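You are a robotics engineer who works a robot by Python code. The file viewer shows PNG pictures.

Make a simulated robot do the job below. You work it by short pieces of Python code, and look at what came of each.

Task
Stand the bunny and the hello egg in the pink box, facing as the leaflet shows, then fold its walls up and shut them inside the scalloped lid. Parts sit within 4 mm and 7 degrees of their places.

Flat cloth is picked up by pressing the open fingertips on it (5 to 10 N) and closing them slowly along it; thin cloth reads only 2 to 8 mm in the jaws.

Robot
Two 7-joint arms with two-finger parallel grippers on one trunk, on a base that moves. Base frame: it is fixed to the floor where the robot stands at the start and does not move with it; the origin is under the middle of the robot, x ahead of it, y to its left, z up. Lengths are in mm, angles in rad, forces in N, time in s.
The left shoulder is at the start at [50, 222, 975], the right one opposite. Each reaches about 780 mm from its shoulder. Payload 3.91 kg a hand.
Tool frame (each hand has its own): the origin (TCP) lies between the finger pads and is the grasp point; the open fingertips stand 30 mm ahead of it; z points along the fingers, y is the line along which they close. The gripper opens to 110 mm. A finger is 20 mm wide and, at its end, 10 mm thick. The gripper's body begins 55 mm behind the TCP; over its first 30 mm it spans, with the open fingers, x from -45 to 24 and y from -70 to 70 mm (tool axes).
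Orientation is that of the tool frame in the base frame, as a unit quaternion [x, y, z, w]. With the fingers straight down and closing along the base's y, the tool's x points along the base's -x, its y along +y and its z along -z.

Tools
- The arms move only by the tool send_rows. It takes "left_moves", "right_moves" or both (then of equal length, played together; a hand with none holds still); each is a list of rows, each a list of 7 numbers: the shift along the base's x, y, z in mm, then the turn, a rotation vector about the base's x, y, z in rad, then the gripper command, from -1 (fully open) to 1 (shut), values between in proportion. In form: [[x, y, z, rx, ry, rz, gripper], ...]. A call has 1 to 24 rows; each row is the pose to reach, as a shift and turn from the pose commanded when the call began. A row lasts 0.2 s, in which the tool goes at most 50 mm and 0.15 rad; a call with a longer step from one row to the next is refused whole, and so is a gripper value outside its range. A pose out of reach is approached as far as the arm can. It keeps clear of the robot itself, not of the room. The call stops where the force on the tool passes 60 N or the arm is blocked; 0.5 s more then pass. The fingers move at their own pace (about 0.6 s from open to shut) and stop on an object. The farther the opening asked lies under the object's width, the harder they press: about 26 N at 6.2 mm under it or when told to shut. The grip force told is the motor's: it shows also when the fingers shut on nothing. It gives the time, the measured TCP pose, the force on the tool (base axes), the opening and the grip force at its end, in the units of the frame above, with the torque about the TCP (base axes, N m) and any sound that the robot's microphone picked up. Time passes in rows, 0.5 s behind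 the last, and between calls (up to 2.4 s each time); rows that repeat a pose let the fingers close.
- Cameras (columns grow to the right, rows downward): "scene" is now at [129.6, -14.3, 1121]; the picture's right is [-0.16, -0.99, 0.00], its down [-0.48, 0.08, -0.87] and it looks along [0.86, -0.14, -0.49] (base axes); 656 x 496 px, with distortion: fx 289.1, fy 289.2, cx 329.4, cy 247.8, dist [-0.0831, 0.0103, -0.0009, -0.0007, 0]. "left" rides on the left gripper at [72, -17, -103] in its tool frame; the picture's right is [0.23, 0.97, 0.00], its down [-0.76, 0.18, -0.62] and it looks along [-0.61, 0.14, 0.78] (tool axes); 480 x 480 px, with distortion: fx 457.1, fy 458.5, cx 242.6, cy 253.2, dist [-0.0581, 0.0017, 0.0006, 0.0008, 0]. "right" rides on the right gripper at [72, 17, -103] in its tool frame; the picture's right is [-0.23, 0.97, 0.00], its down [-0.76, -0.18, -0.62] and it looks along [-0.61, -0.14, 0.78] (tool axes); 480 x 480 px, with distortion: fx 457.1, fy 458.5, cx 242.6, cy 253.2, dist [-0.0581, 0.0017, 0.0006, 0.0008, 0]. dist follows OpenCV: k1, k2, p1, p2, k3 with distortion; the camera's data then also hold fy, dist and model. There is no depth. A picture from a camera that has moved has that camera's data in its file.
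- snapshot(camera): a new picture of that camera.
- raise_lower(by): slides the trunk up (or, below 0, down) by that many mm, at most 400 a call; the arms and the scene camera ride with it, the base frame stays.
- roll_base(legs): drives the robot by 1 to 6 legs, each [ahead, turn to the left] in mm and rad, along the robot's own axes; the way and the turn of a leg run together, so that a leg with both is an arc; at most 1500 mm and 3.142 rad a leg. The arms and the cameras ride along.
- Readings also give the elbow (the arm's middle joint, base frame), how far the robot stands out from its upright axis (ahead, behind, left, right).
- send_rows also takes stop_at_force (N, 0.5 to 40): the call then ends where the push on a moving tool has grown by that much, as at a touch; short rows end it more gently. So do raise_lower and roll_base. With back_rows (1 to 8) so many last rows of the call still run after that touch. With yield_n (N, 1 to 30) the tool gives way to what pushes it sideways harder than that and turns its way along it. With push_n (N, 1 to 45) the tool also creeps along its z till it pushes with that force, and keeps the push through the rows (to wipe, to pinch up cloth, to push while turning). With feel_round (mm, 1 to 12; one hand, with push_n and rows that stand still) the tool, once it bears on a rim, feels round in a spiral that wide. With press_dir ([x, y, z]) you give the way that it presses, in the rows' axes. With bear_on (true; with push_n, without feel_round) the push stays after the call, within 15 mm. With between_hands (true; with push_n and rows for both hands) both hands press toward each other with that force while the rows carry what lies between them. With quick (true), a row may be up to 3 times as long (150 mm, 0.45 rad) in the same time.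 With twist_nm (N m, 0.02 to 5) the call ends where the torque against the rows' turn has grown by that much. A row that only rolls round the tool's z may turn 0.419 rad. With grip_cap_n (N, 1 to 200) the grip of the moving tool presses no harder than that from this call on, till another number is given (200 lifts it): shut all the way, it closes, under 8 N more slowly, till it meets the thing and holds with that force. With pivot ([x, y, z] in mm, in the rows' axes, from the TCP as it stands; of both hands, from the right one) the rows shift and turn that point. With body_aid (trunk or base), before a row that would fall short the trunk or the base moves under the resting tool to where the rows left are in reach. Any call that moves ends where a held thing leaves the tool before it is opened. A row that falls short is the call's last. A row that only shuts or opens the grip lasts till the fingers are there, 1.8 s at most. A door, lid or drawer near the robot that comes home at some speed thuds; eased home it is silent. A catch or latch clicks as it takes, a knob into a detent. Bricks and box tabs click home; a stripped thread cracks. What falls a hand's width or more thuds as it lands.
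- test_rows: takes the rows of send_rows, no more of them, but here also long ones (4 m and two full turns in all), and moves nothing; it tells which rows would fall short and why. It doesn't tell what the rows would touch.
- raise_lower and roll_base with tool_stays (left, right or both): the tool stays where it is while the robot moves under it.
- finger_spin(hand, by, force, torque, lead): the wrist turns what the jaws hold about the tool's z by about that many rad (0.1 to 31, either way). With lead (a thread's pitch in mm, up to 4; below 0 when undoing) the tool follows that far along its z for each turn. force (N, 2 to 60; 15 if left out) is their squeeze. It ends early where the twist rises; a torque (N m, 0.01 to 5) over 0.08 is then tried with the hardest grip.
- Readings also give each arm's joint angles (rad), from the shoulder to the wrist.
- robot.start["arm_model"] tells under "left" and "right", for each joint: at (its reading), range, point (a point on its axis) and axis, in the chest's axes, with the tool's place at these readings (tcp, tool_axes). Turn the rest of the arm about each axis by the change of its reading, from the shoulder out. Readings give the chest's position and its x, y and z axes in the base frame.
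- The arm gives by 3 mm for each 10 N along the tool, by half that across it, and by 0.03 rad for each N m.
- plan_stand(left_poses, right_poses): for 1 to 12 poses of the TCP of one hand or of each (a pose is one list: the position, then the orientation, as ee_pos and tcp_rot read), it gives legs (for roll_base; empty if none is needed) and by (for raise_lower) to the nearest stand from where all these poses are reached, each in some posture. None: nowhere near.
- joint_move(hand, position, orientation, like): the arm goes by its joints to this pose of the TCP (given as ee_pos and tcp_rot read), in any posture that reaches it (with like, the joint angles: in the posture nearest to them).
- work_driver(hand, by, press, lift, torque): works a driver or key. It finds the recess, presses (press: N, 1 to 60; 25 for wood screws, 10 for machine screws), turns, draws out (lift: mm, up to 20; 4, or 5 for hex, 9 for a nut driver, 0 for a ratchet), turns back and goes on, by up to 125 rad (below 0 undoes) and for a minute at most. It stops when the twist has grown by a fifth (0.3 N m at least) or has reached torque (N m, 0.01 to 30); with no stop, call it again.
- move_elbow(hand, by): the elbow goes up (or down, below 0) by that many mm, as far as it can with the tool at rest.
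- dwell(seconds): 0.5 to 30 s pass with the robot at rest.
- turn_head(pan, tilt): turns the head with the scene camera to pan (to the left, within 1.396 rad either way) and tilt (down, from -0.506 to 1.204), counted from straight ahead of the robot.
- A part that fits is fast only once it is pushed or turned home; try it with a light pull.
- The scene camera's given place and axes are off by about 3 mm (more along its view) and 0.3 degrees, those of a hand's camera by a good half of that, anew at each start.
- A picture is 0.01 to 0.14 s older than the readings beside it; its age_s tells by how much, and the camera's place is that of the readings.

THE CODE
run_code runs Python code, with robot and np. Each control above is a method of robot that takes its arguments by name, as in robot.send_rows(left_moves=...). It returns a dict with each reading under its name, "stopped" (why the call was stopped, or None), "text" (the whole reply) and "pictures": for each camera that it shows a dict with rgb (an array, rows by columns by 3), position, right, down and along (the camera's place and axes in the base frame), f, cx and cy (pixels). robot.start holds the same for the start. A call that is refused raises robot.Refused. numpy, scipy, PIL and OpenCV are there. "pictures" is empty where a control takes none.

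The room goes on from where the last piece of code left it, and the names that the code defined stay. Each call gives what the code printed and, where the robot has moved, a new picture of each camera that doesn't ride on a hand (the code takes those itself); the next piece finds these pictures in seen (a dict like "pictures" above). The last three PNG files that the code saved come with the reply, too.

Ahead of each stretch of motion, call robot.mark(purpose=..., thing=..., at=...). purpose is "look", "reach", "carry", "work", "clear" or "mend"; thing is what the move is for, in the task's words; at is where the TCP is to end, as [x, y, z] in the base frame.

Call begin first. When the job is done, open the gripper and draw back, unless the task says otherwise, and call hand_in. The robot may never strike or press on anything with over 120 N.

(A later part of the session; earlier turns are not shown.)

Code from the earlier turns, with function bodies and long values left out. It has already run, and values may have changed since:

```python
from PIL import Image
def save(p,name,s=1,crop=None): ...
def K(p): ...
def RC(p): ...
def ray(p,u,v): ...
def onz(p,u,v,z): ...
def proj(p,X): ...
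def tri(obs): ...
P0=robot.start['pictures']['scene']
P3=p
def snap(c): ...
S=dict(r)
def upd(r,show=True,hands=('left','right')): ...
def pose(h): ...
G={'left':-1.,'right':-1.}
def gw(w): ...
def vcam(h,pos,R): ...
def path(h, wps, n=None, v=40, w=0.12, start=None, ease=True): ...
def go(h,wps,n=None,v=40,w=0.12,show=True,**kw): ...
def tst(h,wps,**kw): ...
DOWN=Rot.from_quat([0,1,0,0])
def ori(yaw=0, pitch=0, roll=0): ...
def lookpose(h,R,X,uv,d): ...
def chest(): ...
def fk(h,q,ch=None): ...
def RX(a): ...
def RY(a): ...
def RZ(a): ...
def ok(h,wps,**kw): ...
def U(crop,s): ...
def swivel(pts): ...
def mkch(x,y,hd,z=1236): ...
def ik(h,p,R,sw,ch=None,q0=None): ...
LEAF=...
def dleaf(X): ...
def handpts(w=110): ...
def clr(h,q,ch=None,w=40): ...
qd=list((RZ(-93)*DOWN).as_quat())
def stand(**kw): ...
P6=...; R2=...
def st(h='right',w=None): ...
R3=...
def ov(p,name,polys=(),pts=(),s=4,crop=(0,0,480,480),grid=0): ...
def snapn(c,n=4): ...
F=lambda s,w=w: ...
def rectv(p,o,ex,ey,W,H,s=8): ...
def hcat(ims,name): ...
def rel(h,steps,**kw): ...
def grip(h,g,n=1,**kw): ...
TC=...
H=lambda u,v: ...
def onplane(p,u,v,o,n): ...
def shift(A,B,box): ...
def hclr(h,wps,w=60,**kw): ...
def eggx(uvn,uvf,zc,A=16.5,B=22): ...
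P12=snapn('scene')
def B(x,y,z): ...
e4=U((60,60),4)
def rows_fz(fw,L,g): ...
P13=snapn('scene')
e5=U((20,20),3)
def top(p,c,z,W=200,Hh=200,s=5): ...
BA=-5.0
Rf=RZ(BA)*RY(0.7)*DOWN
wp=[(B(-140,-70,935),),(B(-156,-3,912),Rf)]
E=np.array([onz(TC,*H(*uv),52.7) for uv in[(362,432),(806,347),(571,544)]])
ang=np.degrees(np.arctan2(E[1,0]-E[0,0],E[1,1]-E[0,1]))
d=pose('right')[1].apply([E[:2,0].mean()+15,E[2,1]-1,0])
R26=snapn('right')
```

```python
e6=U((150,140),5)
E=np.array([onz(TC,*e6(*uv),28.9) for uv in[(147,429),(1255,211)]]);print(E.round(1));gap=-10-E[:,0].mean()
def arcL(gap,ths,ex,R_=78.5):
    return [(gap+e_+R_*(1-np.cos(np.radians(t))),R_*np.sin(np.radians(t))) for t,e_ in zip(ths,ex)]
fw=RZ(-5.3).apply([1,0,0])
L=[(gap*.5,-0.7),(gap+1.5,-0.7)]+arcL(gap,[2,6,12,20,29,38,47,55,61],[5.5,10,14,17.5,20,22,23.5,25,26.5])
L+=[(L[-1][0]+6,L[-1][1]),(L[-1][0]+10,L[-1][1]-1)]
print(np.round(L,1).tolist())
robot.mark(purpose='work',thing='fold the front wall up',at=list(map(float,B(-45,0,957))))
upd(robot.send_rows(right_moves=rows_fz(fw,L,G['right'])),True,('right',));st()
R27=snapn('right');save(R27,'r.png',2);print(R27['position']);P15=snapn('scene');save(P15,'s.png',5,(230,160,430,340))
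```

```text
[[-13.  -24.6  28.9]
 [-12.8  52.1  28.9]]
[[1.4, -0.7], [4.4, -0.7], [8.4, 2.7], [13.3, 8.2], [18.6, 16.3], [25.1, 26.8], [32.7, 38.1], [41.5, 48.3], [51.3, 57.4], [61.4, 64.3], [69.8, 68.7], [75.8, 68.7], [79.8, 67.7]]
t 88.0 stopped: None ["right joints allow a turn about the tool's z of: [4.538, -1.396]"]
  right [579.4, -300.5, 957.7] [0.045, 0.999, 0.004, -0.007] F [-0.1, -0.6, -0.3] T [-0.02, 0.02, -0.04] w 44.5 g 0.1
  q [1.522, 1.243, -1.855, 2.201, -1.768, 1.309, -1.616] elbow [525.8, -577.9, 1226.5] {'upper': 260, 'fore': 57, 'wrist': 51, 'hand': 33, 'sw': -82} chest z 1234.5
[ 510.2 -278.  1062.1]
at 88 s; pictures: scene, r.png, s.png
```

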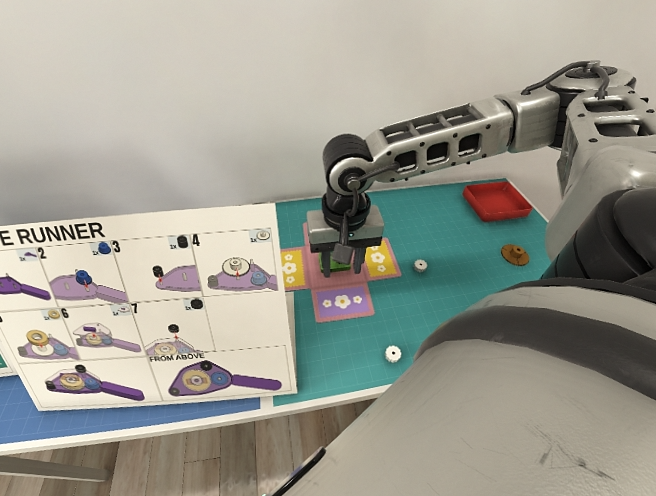

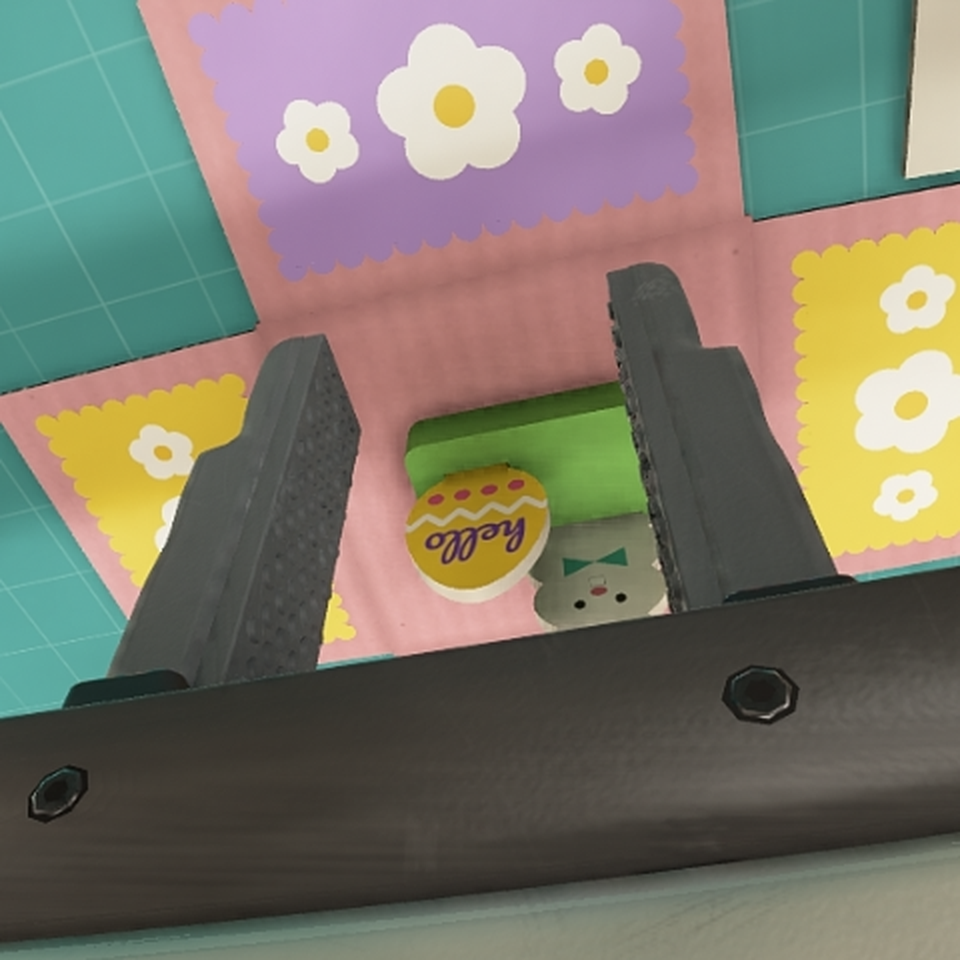

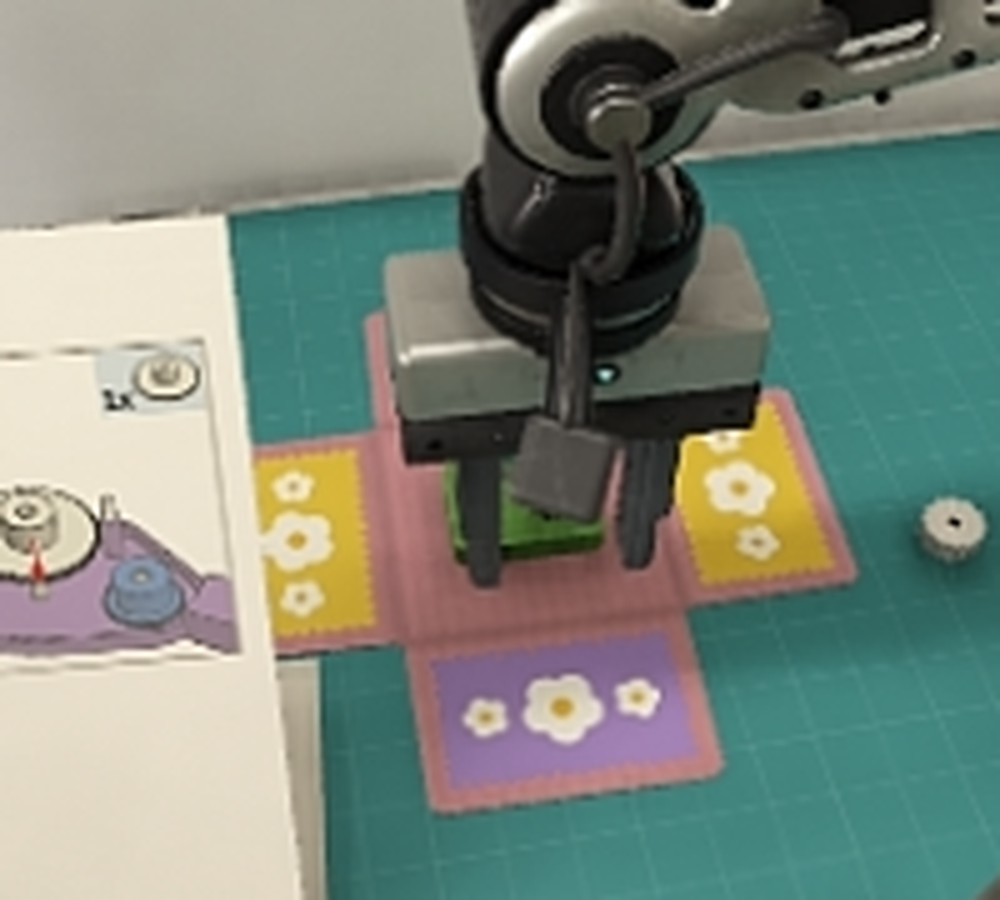

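```python
print('TR top right',tri([(P0,416,89),(P3,306,199.5),(P6,308,231.5),(P15,275.5,202.5)]))
print('TR top right R2',tri([(R2,88,23.5),(P15,275.5,202.5),(P0,416,89)]))
fl=np.array([onz(R27,*H(*uv),860) for uv in[(453,106),(911,405),(318,140),(596,71),(163,453),(917,300)]]);print(fl.round(1))
ang=np.degrees(np.arctan2(fl[4,0]-fl[5,0],fl[5,1]-fl[4,1]));c0=fl[0]+RZ(ang).apply([97,0,0]);print(ang,c0,fl[1]+RZ(ang).apply([0,-97,0]))
BA=ang;BC=np.r_[c0[:2],0]
print('knobs',onz(P15,421,264.5,870),onz(P15,393,353.5,870),'foot corner',onz(R27,*H(905,178),862))
ql=[1.7,0.9,-2.2,1.4,-1.4,1.0,0];qr=[1.3,0.8,-1.7,1.4,-1.6,1.3,-1]
def ev(h,p,yaw,sw,ch):
    q,e_=ik(h,p,RZ(yaw)*DOWN,sw,ch,q0=ql if h=='left' else qr);c_=clr(h,q,ch)
    return f"e{e_:.0f} q4={q[3]:.2f} q7={q[6]:.1f} "+str(tuple(c_.values()))
for stn in[(180,-400,-20),(180,-450,-20),(180,-330,-15),(175,-380,-35)]:
    ch=mkch(*stn,1238);print(stn)
    print('  L back',ev('left',B(150,0,889),BA+180,55,ch),'|',ev('left',B(150,0,889),BA+180,80,ch),' end',ev('left',B(90,-20,955),BA+180,55,ch))
    print('  R front',ev('right',B(-150,0,889),BA,-80,ch),' R right',ev('right',B(25,-170,889),BA+90-360,-80,ch))
    print('  L left',ev('left',B(25,130,889),BA+270,45,ch),'|',ev('left',B(25,130,889),BA+270,60,ch),' end',ev('left',B(25,48,955),BA+270,60,ch))
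for stn in[(160,-400,30),(160,-450,35)]:
    ch=mkch(*stn,1238);print(stn)
    print('  L front',ev('left',B(-150,0,889),BA,80,ch),' end',ev('left',B(-68,0,955),BA,80,ch),' R back',ev('right',B(150,0,889),BA-180,-80,ch))
```

```text
TR top right (array([ 555.4, -203.2, 1123.8]), [1.8, 1.6, 0.1, 1.2])
TR top right R2 (array([ 556.8, -204.7, 1124. ]), [0.8, 1.6, 1.1])
[[ 555.4 -299.3  860. ]
 [ 661.7 -210.2  860. ]
 [ 552.7 -329.2  860. ]
 [ 558.  -268.9  860. ]
 [ 613.9 -402.6  860. ]
 [ 631.6 -207.5  860. ]]
-5.1644111163603155 [ 651.987 -308.034  860.   ] [ 652.944 -306.839  860.   ]
knobs [ 591.43  -481.582  870.   ] [ 426.334 -350.268  870.   ] foot corner [ 599.451 -209.323  862.   ]
(180, -400, -20)
  L back e0 q4=0.98 q7=0.6 (45, 57, 224, 236, 55) | e0 q4=0.98 q7=0.7 (1, 12, 224, 236, 80)  end e0 q4=1.45 q7=0.9 (104, 96, 175, 158, 55)
  R front e6 q4=1.23 q7=1.4 (337, 60, 55, 29, -121)  R right e0 q4=0.81 q7=2.4 (399, 252, 249, 242, -80)
  L left e0 q4=1.69 q7=2.4 (97, 19, 84, 101, 53) | e0 q4=1.69 q7=2.4 (82, 9, 84, 101, 60)  end e0 q4=1.81 q7=2.6 (117, 59, 87, 73, 60)
(180, -450, -20)
  L back e0 q4=1.05 q7=0.6 (49, 58, 224, 236, 55) | e0 q4=1.05 q7=0.6 (1, 11, 224, 236, 80)  end e0 q4=1.51 q7=0.8 (108, 94, 175, 158, 55)
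  R front e40 q4=1.27 q7=1.4 (384, 107, 95, 60, -124)  R right e0 q4=0.62 q7=2.4 (398, 252, 249, 242, -80)
  L left e0 q4=1.66 q7=2.2 (97, 8, 84, 101, 56) | e0 q4=1.66 q7=2.2 (90, 2, 84, 101, 60)  end e0 q4=1.83 q7=2.5 (123, 54, 87, 73, 60)
(180, -330, -15)
  L back e0 q4=0.57 q7=0.5 (14, 22, 224, 236, 55) | e0 q4=0.57 q7=0.6 (-11, -1, 224, 236, 80)  end e0 q4=1.19 q7=0.9 (91, 84, 175, 158, 55)
  R front e0 q4=1.52 q7=-1.5 (317, 52, 48, 22, -80)  R right e0 q4=1.09 q7=2.4 (404, 252, 249, 242, -80)
  L left e0 q4=1.60 q7=2.5 (106, 31, 84, 101, 45) | e0 q4=1.60 q7=2.5 (72, 14, 84, 101, 60)  end e0 q4=1.65 q7=2.7 (108, 60, 87, 73, 60)
(175, -380, -35)
  L back e0 q4=1.28 q7=0.8 (62, 88, 224, 236, 55) | e0 q4=1.28 q7=0.8 (12, 30, 224, 236, 80)  end e0 q4=1.68 q7=1.0 (106, 113, 175, 158, 55)
  R front e42 q4=1.34 q7=1.2 (376, 108, 94, 58, -129)  R right e32 q4=0.70 q7=2.2 (400, 258, 255, 249, -105)
  L left e0 q4=1.86 q7=2.5 (115, 36, 84, 101, 45) | e0 q4=1.86 q7=2.4 (83, 15, 84, 101, 60)  end e0 q4=1.99 q7=2.7 (83, 51, 87, 73, 71)
(160, -400, 30)
  L front e0 q4=1.51 q7=1.0 (159, 32, 48, 22, 80)  end e0 q4=1.14 q7=-2.4 (152, 22, 52, 36, 80)  R back e0 q4=0.64 q7=0.9 (252, 204, 224, 236, -80)
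(160, -450, 35)
  L front e0 q4=1.47 q7=-2.3 (185, 39, 48, 22, 80)  end e0 q4=1.08 q7=-2.6 (170, 30, 52, 36, 80)  R back e0 q4=0.57 q7=0.9 (259, 208, 224, 236, -80)
at 88 s; pictures: none, as the robot has not moved
```

```python
LEAF['TR'][2]=np.array([556,-204,1124.])
ZT=859.3
def tcp_for(side,xc,zc,lean,yo=-15):
    # side -1: front (left hand), +1: back (right hand); (xc,zc): the fingertips' inner bottom edge in box axes; lean>0: top outward
    R=RZ(BA)*RY(side*lean)*DOWN
    return B(side*xc,yo,ZT+zc)-R.apply([side*10,0,30]),R
def body(h):
    P=[[x,y,z] for x in np.linspace(-45,28,8) for y in np.linspace(-70,70,8) for z in np.linspace(-55,-115,6)]
    P+=[[x,y+(17 if h=='right' else -17),z] for x in np.linspace(50,98,6) for y in(-22,0,22) for z in np.linspace(-85,-140,5)]
    P+=[[48*np.cos(t),48*np.sin(t),z] for t in np.linspace(0,6.28,12) for z in(-135,-165,-190,-220)]
    return np.array(P)
from scipy.spatial.distance import cdist
for xc,zc,ll,lr in[(145,25,-1,-1),(137,0,-1,-1),(132,27,3,0),(114,56,14,6),(97,68,22,11),(75,69,28,15),(57,69,28,15)]:
    pl,Rl=tcp_for(-1,xc,zc,ll);pr,Rr=tcp_for(1,xc,zc,lr);o=[]
    for sw in(65,88):
        q,e_=ik('left',pl,Rl,sw,q0=[1.3,0.2,-1.7,1.1,-1.6,1.3,-2]);o.append((round(e_),tuple(clr('left',q).values())))
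    q2,e2_=ik('right',pr,Rr,-80,q0=[1.3,0.8,-1.7,1.1,-1.6,1.3,-2.4])
    print(xc,zc,q.round(2),o,'| R',q2.round(2),round(e2_),'hands',round(cdist(pl+Rl.apply(body('left')),pr+Rr.apply(body('right'))).min()))
print(S['left_ee_pos'],S['left_joint angles'],(pose('left')[1]*DOWN.inv()).as_rotvec(degrees=True),clr('left',S['left_joint angles']))
```

```text
145 25 [ 1.01 -0.4  -1.57  1.31  1.02 -1.53  1.15] [(34, (110, 26, 29, 2, 119)), (34, (110, 26, 29, 2, 119))] | R [ 1.36  0.92 -1.69  1.14 -1.58  1.25 -2.37] 0 hands 160
137 0 [ 0.94 -0.4  -1.57  1.25  0.95 -1.5   1.09] [(37, (110, 14, 24, 6, 122)), (37, (110, 14, 24, 6, 122))] | R [ 1.29  0.91 -1.66  1.14 -1.61  1.21 -2.35] 0 hands 144
132 27 [ 1.   -0.4  -1.57  1.31  0.95 -1.51  1.15] [(34, (110, 27, 29, 4, 119)), (34, (110, 27, 29, 4, 119))] | R [ 1.37  0.94 -1.69  1.2  -1.58  1.26 -2.33] 0 hands 147
114 56 [ 1.04 -0.4  -1.57  1.4   0.81 -1.51  1.21] [(27, (111, 48, 39, 10, 118)), (27, (111, 48, 39, 11, 118))] | R [ 1.45  0.95 -1.73  1.21 -1.47  1.38 -2.36] 0 hands 143
97 68 [ 1.02 -0.4  -1.57  1.43  0.66 -1.5   1.23] [(24, (110, 55, 43, 12, 119)), (24, (110, 55, 43, 12, 119))] | R [ 1.47  0.95 -1.74  1.21 -1.4   1.46 -2.37] 0 hands 134
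75 69 [ 0.98 -0.4  -1.57  1.41  0.53 -1.45  1.21] [(24, (110, 50, 40, 11, 121)), (24, (110, 50, 40, 11, 121))] | R [ 1.46  0.97 -1.74  1.25 -1.36  1.49 -2.35] 0 hands 112
57 69 [ 1.01 -0.4  -1.57  1.36  0.57 -1.39  1.19] [(29, (110, 38, 31, 8, 119)), (29, (110, 38, 31, 8, 119))] | R [ 1.47  1.02 -1.75  1.36 -1.36  1.47 -2.29] 0 hands 80
[357.3, 154.3, 1287.6] [2.693, 0.895, -2.086, 1.918, -0.833, 1.758, -1.004] [ 0.129 -0.258 96.162] {'upper': 408, 'fore': 381, 'wrist': 334, 'hand': 245, 'sw': 73}
at 88 s; pictures: none, as the robot has not moved
```

```python
def quick(h,p,R,sw,ch):
    cp,cR=ch;sg=1 if h=='left' else -1
    s=cp+cR@[50,sg*222,0];w_=p+R.apply([0,0,-190]);D=np.linalg.norm(w_-s)
    if D>592: return D,-9,-99
    d=(w_-s)/D;up=np.array([0,0,1.])-d*d[2];up/=np.linalg.norm(up);lf=np.cross(up,d)
    el=(s+w_)/2+np.sqrt(297**2-D*D/4)*(np.cos(np.radians(sw))*up+np.sin(np.radians(sw))*lf)
    q2=np.arcsin(sg*((el-s)@cR[:,1])/298)
    t=np.linspace(0,1,20)[:,None]
    return D,q2,min(dleaf(s+t*(el-s))-52,dleaf(el+t*(w_-el))-42)
res=[]
for x in(110,135,160,180):
 for y in(-250,-290,-330,-370,-410,-450):
  for hd in(10,15,20,25,30,35,40,45):
    ch=mkch(x,y,hd,1235)
    A_=np.array([quick('left',*tcp_for(-1,*k),82,ch) for k in[(137,0,-1),(57,69,28)]])
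    Dr=quick('right',*tcp_for(1,142,0,-1),-80,ch)[0]
    if A_[:,0].max()<565 and A_[:,1].min()>-0.2 and Dr<570: res.append((x,y,hd,round(A_[:,0].max()),round(A_[:,1].min(),2),round(A_[:,2].min()),round(Dr)))
for r_ in res: print(tuple(map(float,r_)))
```

```text
(160.0, -330.0, 20.0, 457.0, -0.15, 19.0, 569.0)
(160.0, -370.0, 25.0, 456.0, -0.12, 27.0, 565.0)
(160.0, -410.0, 30.0, 459.0, -0.1, 36.0, 563.0)
(160.0, -450.0, 35.0, 467.0, -0.1, 44.0, 562.0)
(180.0, -290.0, 15.0, 446.0, -0.17, 6.0, 558.0)
(180.0, -330.0, 15.0, 425.0, -0.04, 8.0, 570.0)
(180.0, -330.0, 20.0, 440.0, -0.13, 14.0, 551.0)
(180.0, -370.0, 20.0, 423.0, -0.0, 17.0, 566.0)
(180.0, -370.0, 25.0, 439.0, -0.1, 22.0, 547.0)
(180.0, -370.0, 30.0, 453.0, -0.19, 27.0, 529.0)
(180.0, -410.0, 25.0, 425.0, 0.03, 27.0, 564.0)
(180.0, -410.0, 30.0, 441.0, -0.07, 31.0, 545.0)
(180.0, -410.0, 35.0, 456.0, -0.17, 36.0, 527.0)
(180.0, -450.0, 30.0, 432.0, 0.04, 36.0, 564.0)
(180.0, -450.0, 35.0, 448.0, -0.06, 41.0, 546.0)
(180.0, -450.0, 40.0, 464.0, -0.16, 44.0, 528.0)
at 88 s; pictures: none, as the robot has not moved
```

```python
print(stand(left_poses=[[*tcp_for(-1,137,0,-1)[0],*tcp_for(-1,137,0,-1)[1].as_quat()]],right_poses=[[835,-330,900,*tcp_for(1,137,0,-1)[1].as_quat()],[640,-950,1000]+qd]))
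robot.mark(purpose='mend',thing='front and back walls (stand for both hands)',at=list(map(float,tcp_for(1,145,25,-1)[0])))
wp=[([560,-345,1200],)]
if ok('right',wp) and min(hclr('right',wp))>20:
    go('right',wp,v=45)
    x0,y0,h0=S['robot x, y, heading'];a_=np.arctan2(y0+435,x0-170)
    upd(robot.roll_base(legs=[[0,float(a_-h0)],[-float(np.hypot(y0+435,x0-170)),0],[0,float(np.radians(33)-a_)]]));print(S['robot x, y, heading'])
    upd(robot.turn_head(pan=-0.35,tilt=0.85),False)
    P16=snapn('scene');save(P16,'s.png',2)
    ch=chest();print([quick('left',*tcp_for(-1,*k),82,ch) for k in[(137,0,-1),(57,69,28)]],quick('right',*tcp_for(1,142,0,-1),-80,ch))
```

```text
(229, -501, 56, -300.0, 'gap', 142)
t 89.9 stopped: None ["right joints allow a turn about the tool's z of: [4.712, -1.222]"]
  right [559.0, -346.6, 1198.6] [0.046, 0.999, 0.001, -0.005] F [0.1, 0.3, -0.7] T [0.03, 0.02, 0.0] w 44.5 g 0.1
t 97.2 stopped: None []
  left [314.3, -67.9, 1287.9] [0.791, -0.612, -0.002, -0.001] F [-0.6, 0.4, -0.1] T [0.0, -0.01, 0.02] w 109.7 g 0.0
  right [585.7, -533.3, 1198.9] [-0.027, 1.0, 0.002, -0.006] F [-0.2, 0.5, -0.7] T [0.01, 0.04, -0.01] w 44.5 g 0.1
[171.9, -441.5, 0.597]
[(np.float64(452.8926873923205), np.float64(-0.0706758792939018), np.float64(40.41747828528153)), (np.float64(416.2534258190483), np.float64(0.0023553727889011147), np.float64(64.6076899438559))] (np.float64(551.234682344907), np.float64(0.4478010483962081), np.float64(227.40040436996685))
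at 98 s; pictures: scene, s.png
```

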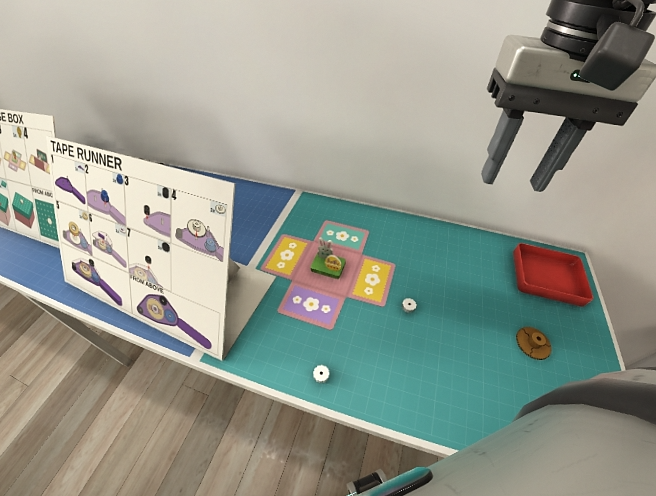

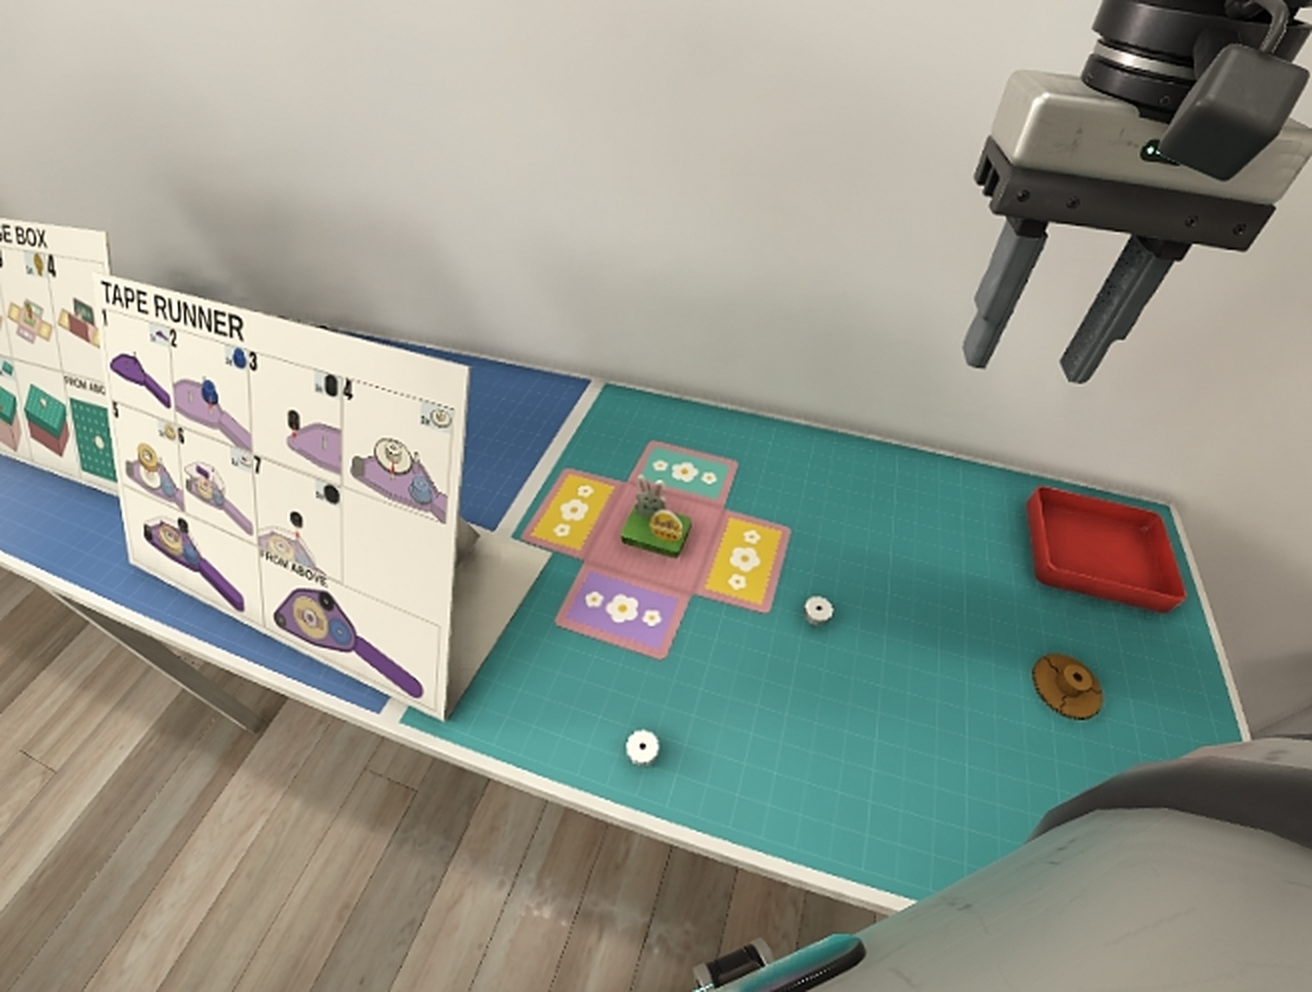

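```python
def both_rows(wl,wr,v=40,w=0.12,n=None):
    if n is None: n=max(len(path('left',wl,None,v,w)),len(path('right',wr,None,v,w)))
    return dict(left_moves=path('left',wl,n,v,w),right_moves=path('right',wr,n,v,w))
def send2(rw,**kw):
    r=robot.send_rows(**rw,**kw)
    for h in('left','right'):
        if h+'_moves' in rw: G[h]=rw[h+'_moves'][-1][6]
    return upd(r)
def ok2(rw):
    t=robot.test_rows(**rw)['text']
    if 'every row' not in t or 'short' in t: print(t);return False
    return True
print([onz(P16,u/2,v/2,860).round(1) for u,v in[(622,608),(684,471),(574,511),(745,558)]])
pl,Rl=tcp_for(-1,144,22,-0.8,-12);pr,Rr=tcp_for(1,144,22,-0.8,-12)
wl=[([425,-290,1100],RZ(35)*DOWN,gw(60)),(pl,Rl,gw(52))];wr=[(pr+[-25,-25,70],Rr,gw(52)),(pr,Rr,gw(52))]
rw=both_rows(wl,wr);hc=hclr('left',wl);print(hc)
if ok2(rw) and min(hc)>20:
    robot.mark(purpose='reach',thing='front and back walls of the pink box',at=list(map(float,pr)))
    send2(rw);st('left');st('right')
    La=snapn('left');Ra_=snapn('right');hcat([Image.fromarray(x['rgb']).resize((960,960),Image.LANCZOS) for x in(La,Ra_)],'h.png')
```

```text
[array([ 551.6, -297.4,  860. ]), array([ 745.9, -315.9,  860. ]), array([ 656.2, -210.8,  860. ]), array([ 639.5, -404.5,  860. ])]
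[238, 217, 197, 176, 154, 134, 118, 109, 107, 114, 101, 78, 47, 21, 23, 31, 33]
t 102.5 stopped: None ["left joints allow a turn about the tool's z of: [0.698, -4.538]", "right joints allow a turn about the tool's z of: [5.061, -0.873]"]
  left [496.4, -306.7, 911.5] [0.047, 0.999, 0.0, -0.007] F [1.0, 0.4, 0.7] T [-0.01, -0.01, -0.01] w 51.0 g 0.0
  right [806.9, -332.1, 912.0] [0.042, 0.999, -0.003, 0.006] F [-0.1, -0.3, 0.6] T [0.0, 0.01, 0.02] w 50.4 g 0.1
  q [1.682, -0.108, -2.143, 1.593, -1.436, 0.995, -2.206] elbow [360.1, -108.7, 1258.4] {'upper': 189, 'fore': 53, 'wrist': 58, 'hand': 32, 'sw': 61} chest z 1236.2
  q [1.382, 0.466, -1.716, 0.812, -1.552, 1.286, -2.101] elbow [626.6, -544.1, 1179.7] {'upper': 296, 'fore': 226, 'wrist': 230, 'hand': 189, 'sw': -82} chest z 1236.2
at 103 s; pictures: scene, h.png
```

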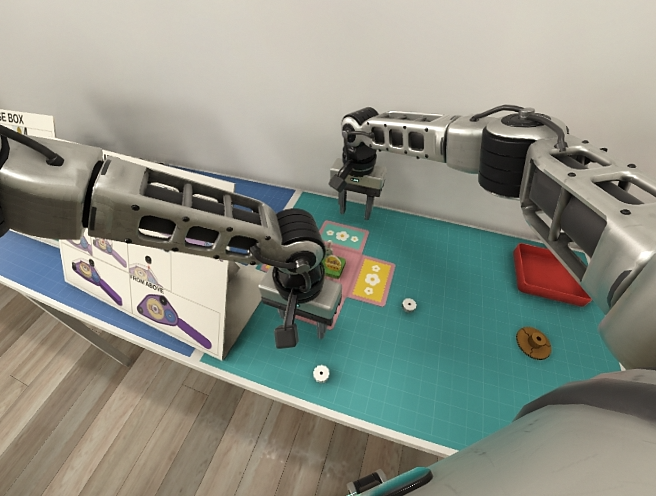

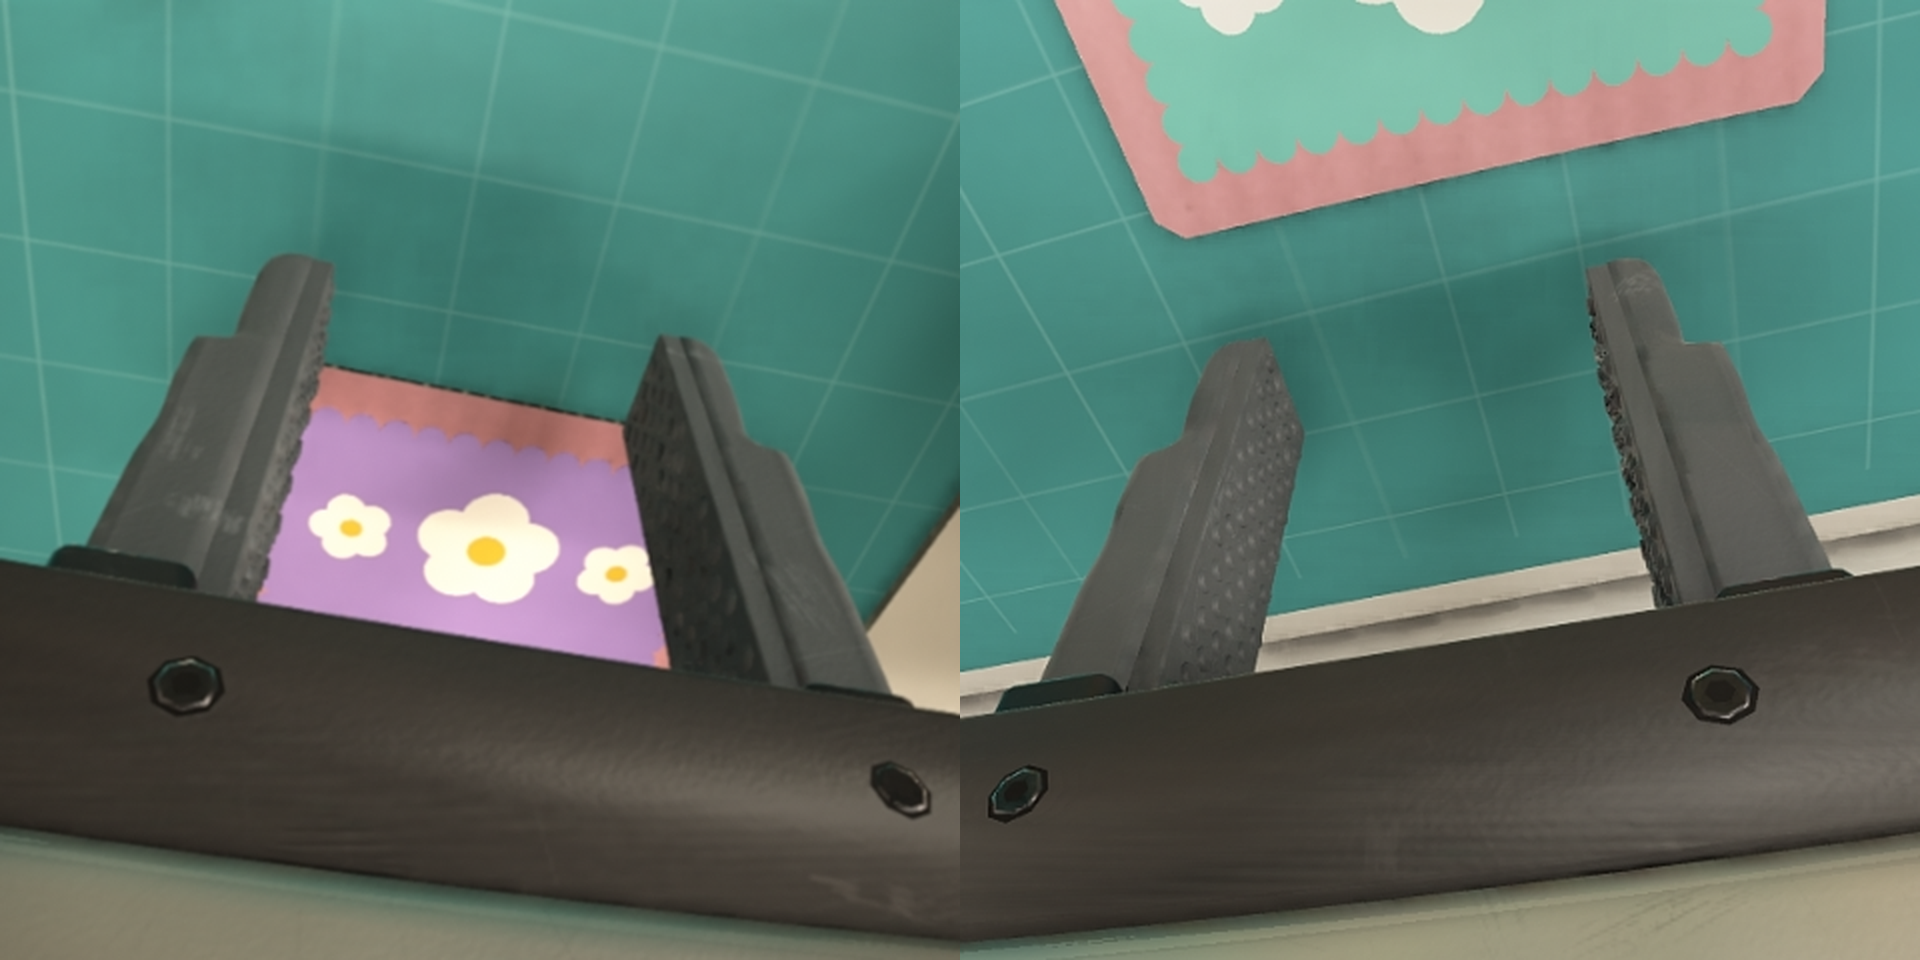

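```python
Ln=np.array([[0.2274,0.9738,0],[-0.7618,0.1779,-0.6229],[-0.6066,0.1416,0.7823]])
TL=dict(TC,position=np.array([72,-17,-103.]),right=Ln[0],down=Ln[1],along=Ln[2])
t_=np.array([onz(TL,*H(*uv),30) for uv in[(333,264),(661,335),(622,430)]]);print(t_.round(1))
TL['position']=TL['position']-[(t_[1,0]+t_[2,0])/2,(t_[0,1]+t_[1,1])/2,0];print(TL['position'])
El=np.array([onz(TL,*H(*uv),51) for uv in[(324,366),(622,425),(485,551)]]);Er=np.array([onz(TC,*H(*uv),51.3) for uv in[(1188-960,238),(1798-960,102)]]);print(El.round(1),Er.round(1))
gl=-10-El[:2,0].mean()-0.3;gr_=Er[:,0].mean()-10-0.3;print(gl,gr_)
fx=RZ(BA).apply([1,0,0])
def rr(Ll,Lr): return dict(left_moves=rows_fz(fx,Ll,G['left']),right_moves=rows_fz(-fx,Lr,G['right']))
send2(rr([((gl-3)*k,-18.5*k) for k in(.3,.75,1)],[((gr_-3)*k,-19*k) for k in(.3,.75,1)]))
rel('left',[([0,0,-10],)],n=10,stop_at_force=2.5)
rel('right',[([0,0,-10],)],n=10,stop_at_force=2.5)
def pics(name='h.png',crop=(60,40,440,340),s=2.5):
    global La,Ra_
    La=snapn('left');Ra_=snapn('right');hcat([Image.fromarray(x['rgb']).crop(crop).resize((int((crop[2]-crop[0])*s),int((crop[3]-crop[1])*s)),Image.LANCZOS) for x in(La,Ra_)],name)
pics()
```

```text
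[[ 10.1 -26.8  30. ]
 [ 10.1  26.6  30. ]
 [ -9.   26.2  30. ]]
[  71.458  -16.869 -103.   ]
[[-21.3 -27.3  51. ]
 [-21.2  32.8  51. ]
 [-60.1  13.6  51. ]] [[ 21.7 -40.2  51.3]
 [ 21.   64.9  51.3]]
10.919554721043557 11.023772845789264
t 103.5 stopped: None ["left joints allow a turn about the tool's z of: [0.698, -5.411]", "right joints allow a turn about the tool's z of: [5.061, -0.873]"]
  left [505.7, -305.7, 892.3] [0.046, 0.999, -0.001, -0.008] F [-0.3, 0.2, 0.3] T [0.01, -0.01, 0.01] w 51.0 g 0.0
  right [797.2, -334.3, 892.8] [0.043, 0.999, -0.002, 0.006] F [0.0, 0.0, 1.2] T [-0.03, -0.01, -0.02] w 50.4 g 0.2
t 104.8 stopped: stopped in row 4 (left hand): the force on the tool changed by as much as was asked; the commanded pose now lies on the row's line, as far along as the tool got ["left joints allow a turn about the tool's z of: [0.698, -5.411]", "stopped in row 4 (left hand): the force on the tool changed by as much as was asked; the commanded pose now lies on the row's line, as far along as the tool got"]
  left [504.6, -305.3, 889.9] [0.046, 0.999, -0.001, -0.007] F [-0.2, 0.0, 0.0] T [-0.01, -0.01, 0.03] w 51.0 g 0.0
t 106.1 stopped: stopped in row 4 (right hand): the force on the tool changed by as much as was asked; the commanded pose now lies on the row's line, as far along as the tool got ["right joints allow a turn about the tool's z of: [5.061, -0.873]", "stopped in row 4 (right hand): the force on the tool changed by as much as was asked; the commanded pose now lies on the row's line, as far along as the tool got"]
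  right [797.3, -333.9, 890.7] [0.043, 0.999, -0.003, 0.006] F [-0.8, 0.2, 0.2] T [0.02, 0.0, -0.03] w 52.8 g 0.0
at 106 s; pictures: scene, h.png
```

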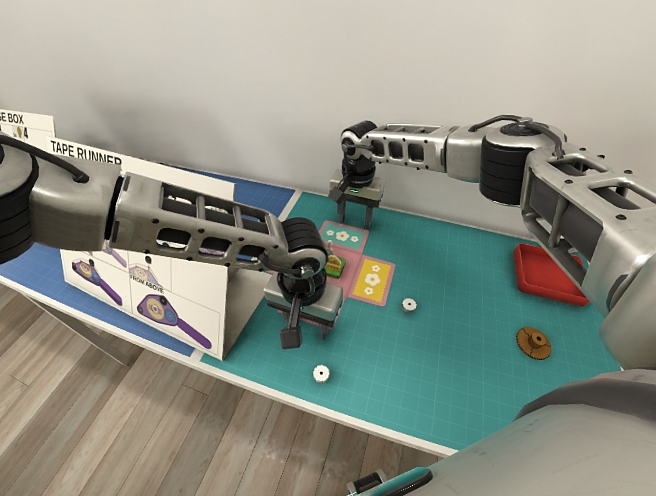

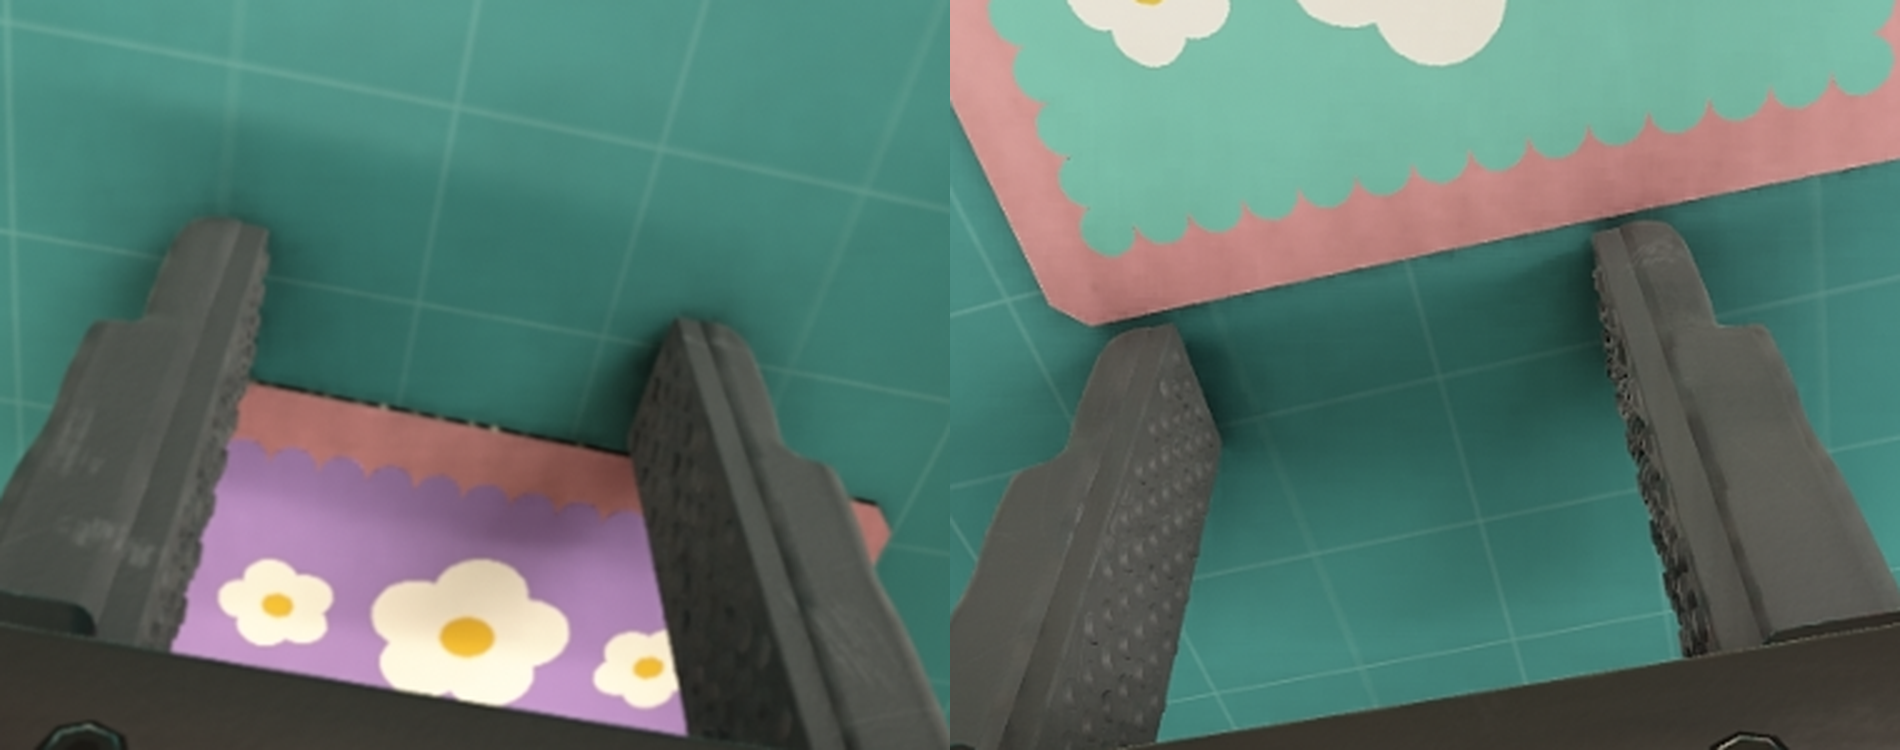

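```python
e7=U((60,40),2.5)
El=np.array([onz(TL,*e7(*uv),28.9) for uv in[(250,383),(632,458)]]);Er=np.array([onz(TC,*e7(*uv),28.9) for uv in[(1092-950,326),(1895-950,159)]]);print(El.round(1),Er.round(1))
gl=-10-El[:,0].mean();gr_=Er[:,0].mean()-10;print(gl,gr_)
robot.mark(purpose='work',thing='fold the front and back walls up',at=list(map(float,tcp_for(1,58,69,10,-12)[0])))
send2(rr([(gl*.6,-0.6),(gl+0.8,-0.6),(gl+0.8,-0.6)],[(gr_*.6,-0.6),(gr_+0.8,-0.6),(gr_+0.8,-0.6)]))
pics()
```

```text
[[-12.  -26.   28.9]
 [-12.   27.7  28.9]] [[ 12.6 -37.6  28.9]
 [ 11.9  63.6  28.9]]
1.9910588079389342 2.2128811719887054
t 106.7 stopped: None ["left joints allow a turn about the tool's z of: [0.698, -5.411]", "right joints allow a turn about the tool's z of: [5.061, -0.873]"]
  left [506.7, -307.7, 890.5] [0.046, 0.999, 0.0, -0.008] F [-1.9, 1.5, 2.9] T [0.08, 0.02, 0.06] w 51.0 g 0.1
  right [794.7, -333.8, 891.1] [0.043, 0.999, -0.002, 0.007] F [1.9, 0.0, 0.0] T [0.03, -0.08, -0.04] w 52.8 g 0.1
at 107 s; pictures: scene, h.png
```

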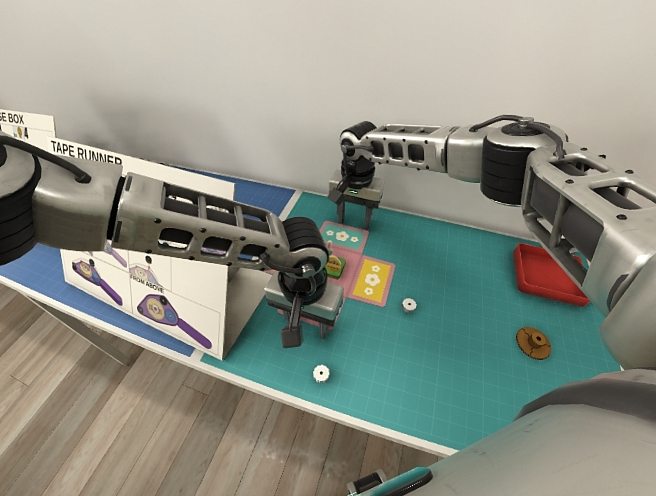

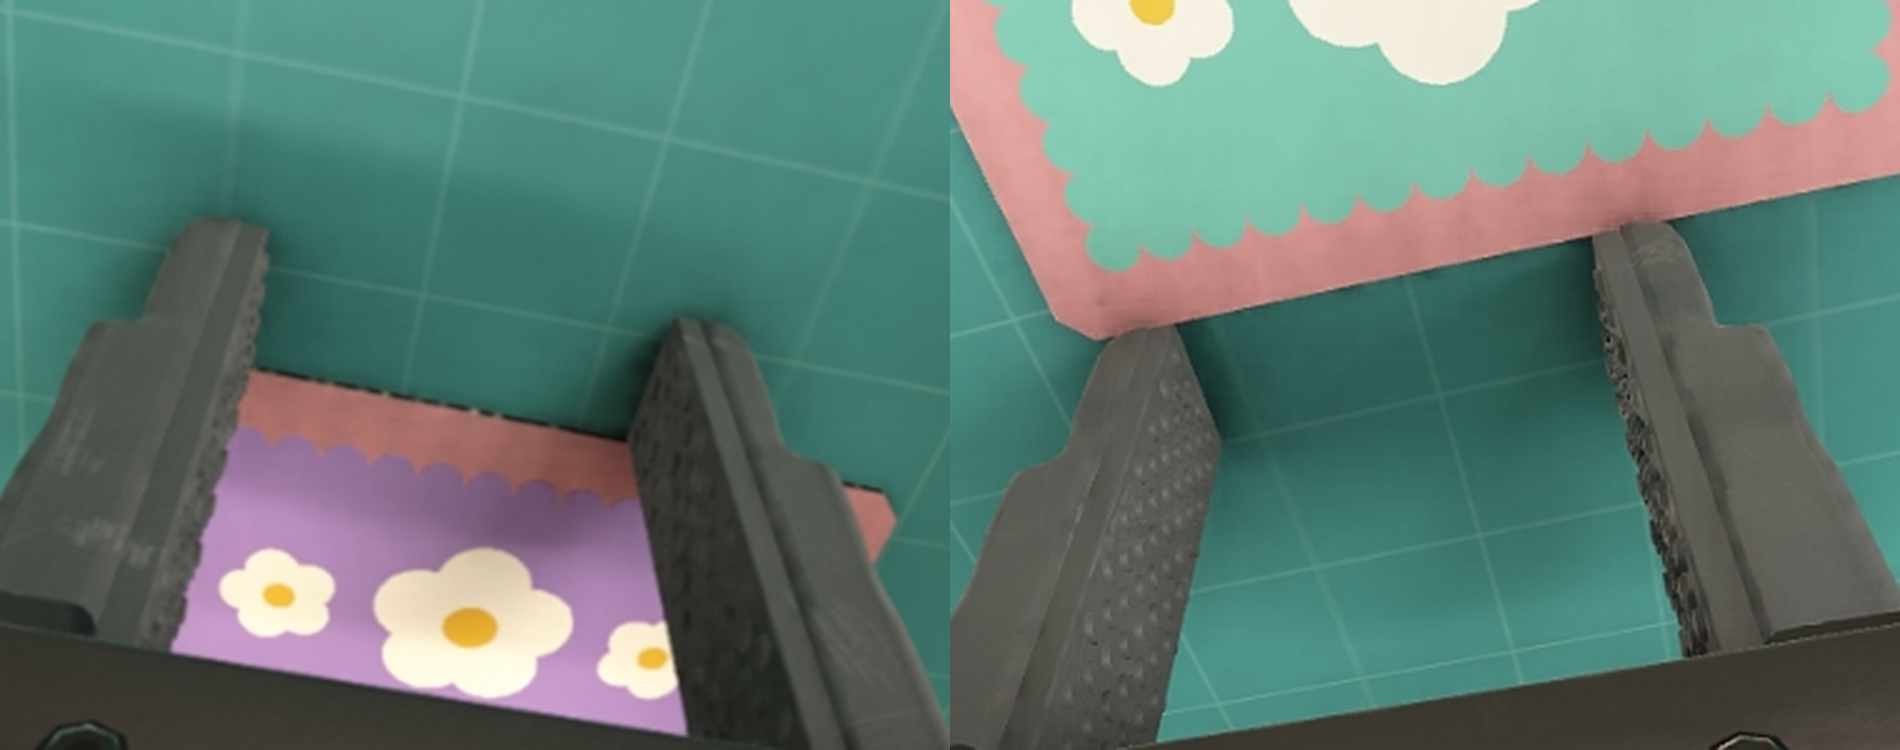

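```python
A1=arcL(0,[1.5,5,9,13,15,15],[0.45,0.5,0.55,0.6,0.6,0.6],79)
send2(rr([(0.3,0.2)]+[(a_,z+0.6) for a_,z in A1],[(0.3,-0.6)]+A1))
pics();P17=snapn('scene');save(P17,'s.png',5,(240,180,420,360))
```

```text
t 108.2 stopped: None ["left joints allow a turn about the tool's z of: [0.698, -5.411]", "right joints allow a turn about the tool's z of: [4.887, -0.873]"]
  left [511.2, -307.7, 910.4] [0.046, 0.999, -0.001, -0.007] F [0.4, 0.6, -0.4] T [0.03, -0.01, 0.0] w 51.0 g 0.1
  right [789.9, -334.8, 911.3] [0.044, 0.999, -0.002, 0.006] F [-0.1, 0.0, -0.5] T [0.0, -0.06, -0.03] w 52.8 g 0.0
at 108 s; pictures: scene, h.png, s.png
```

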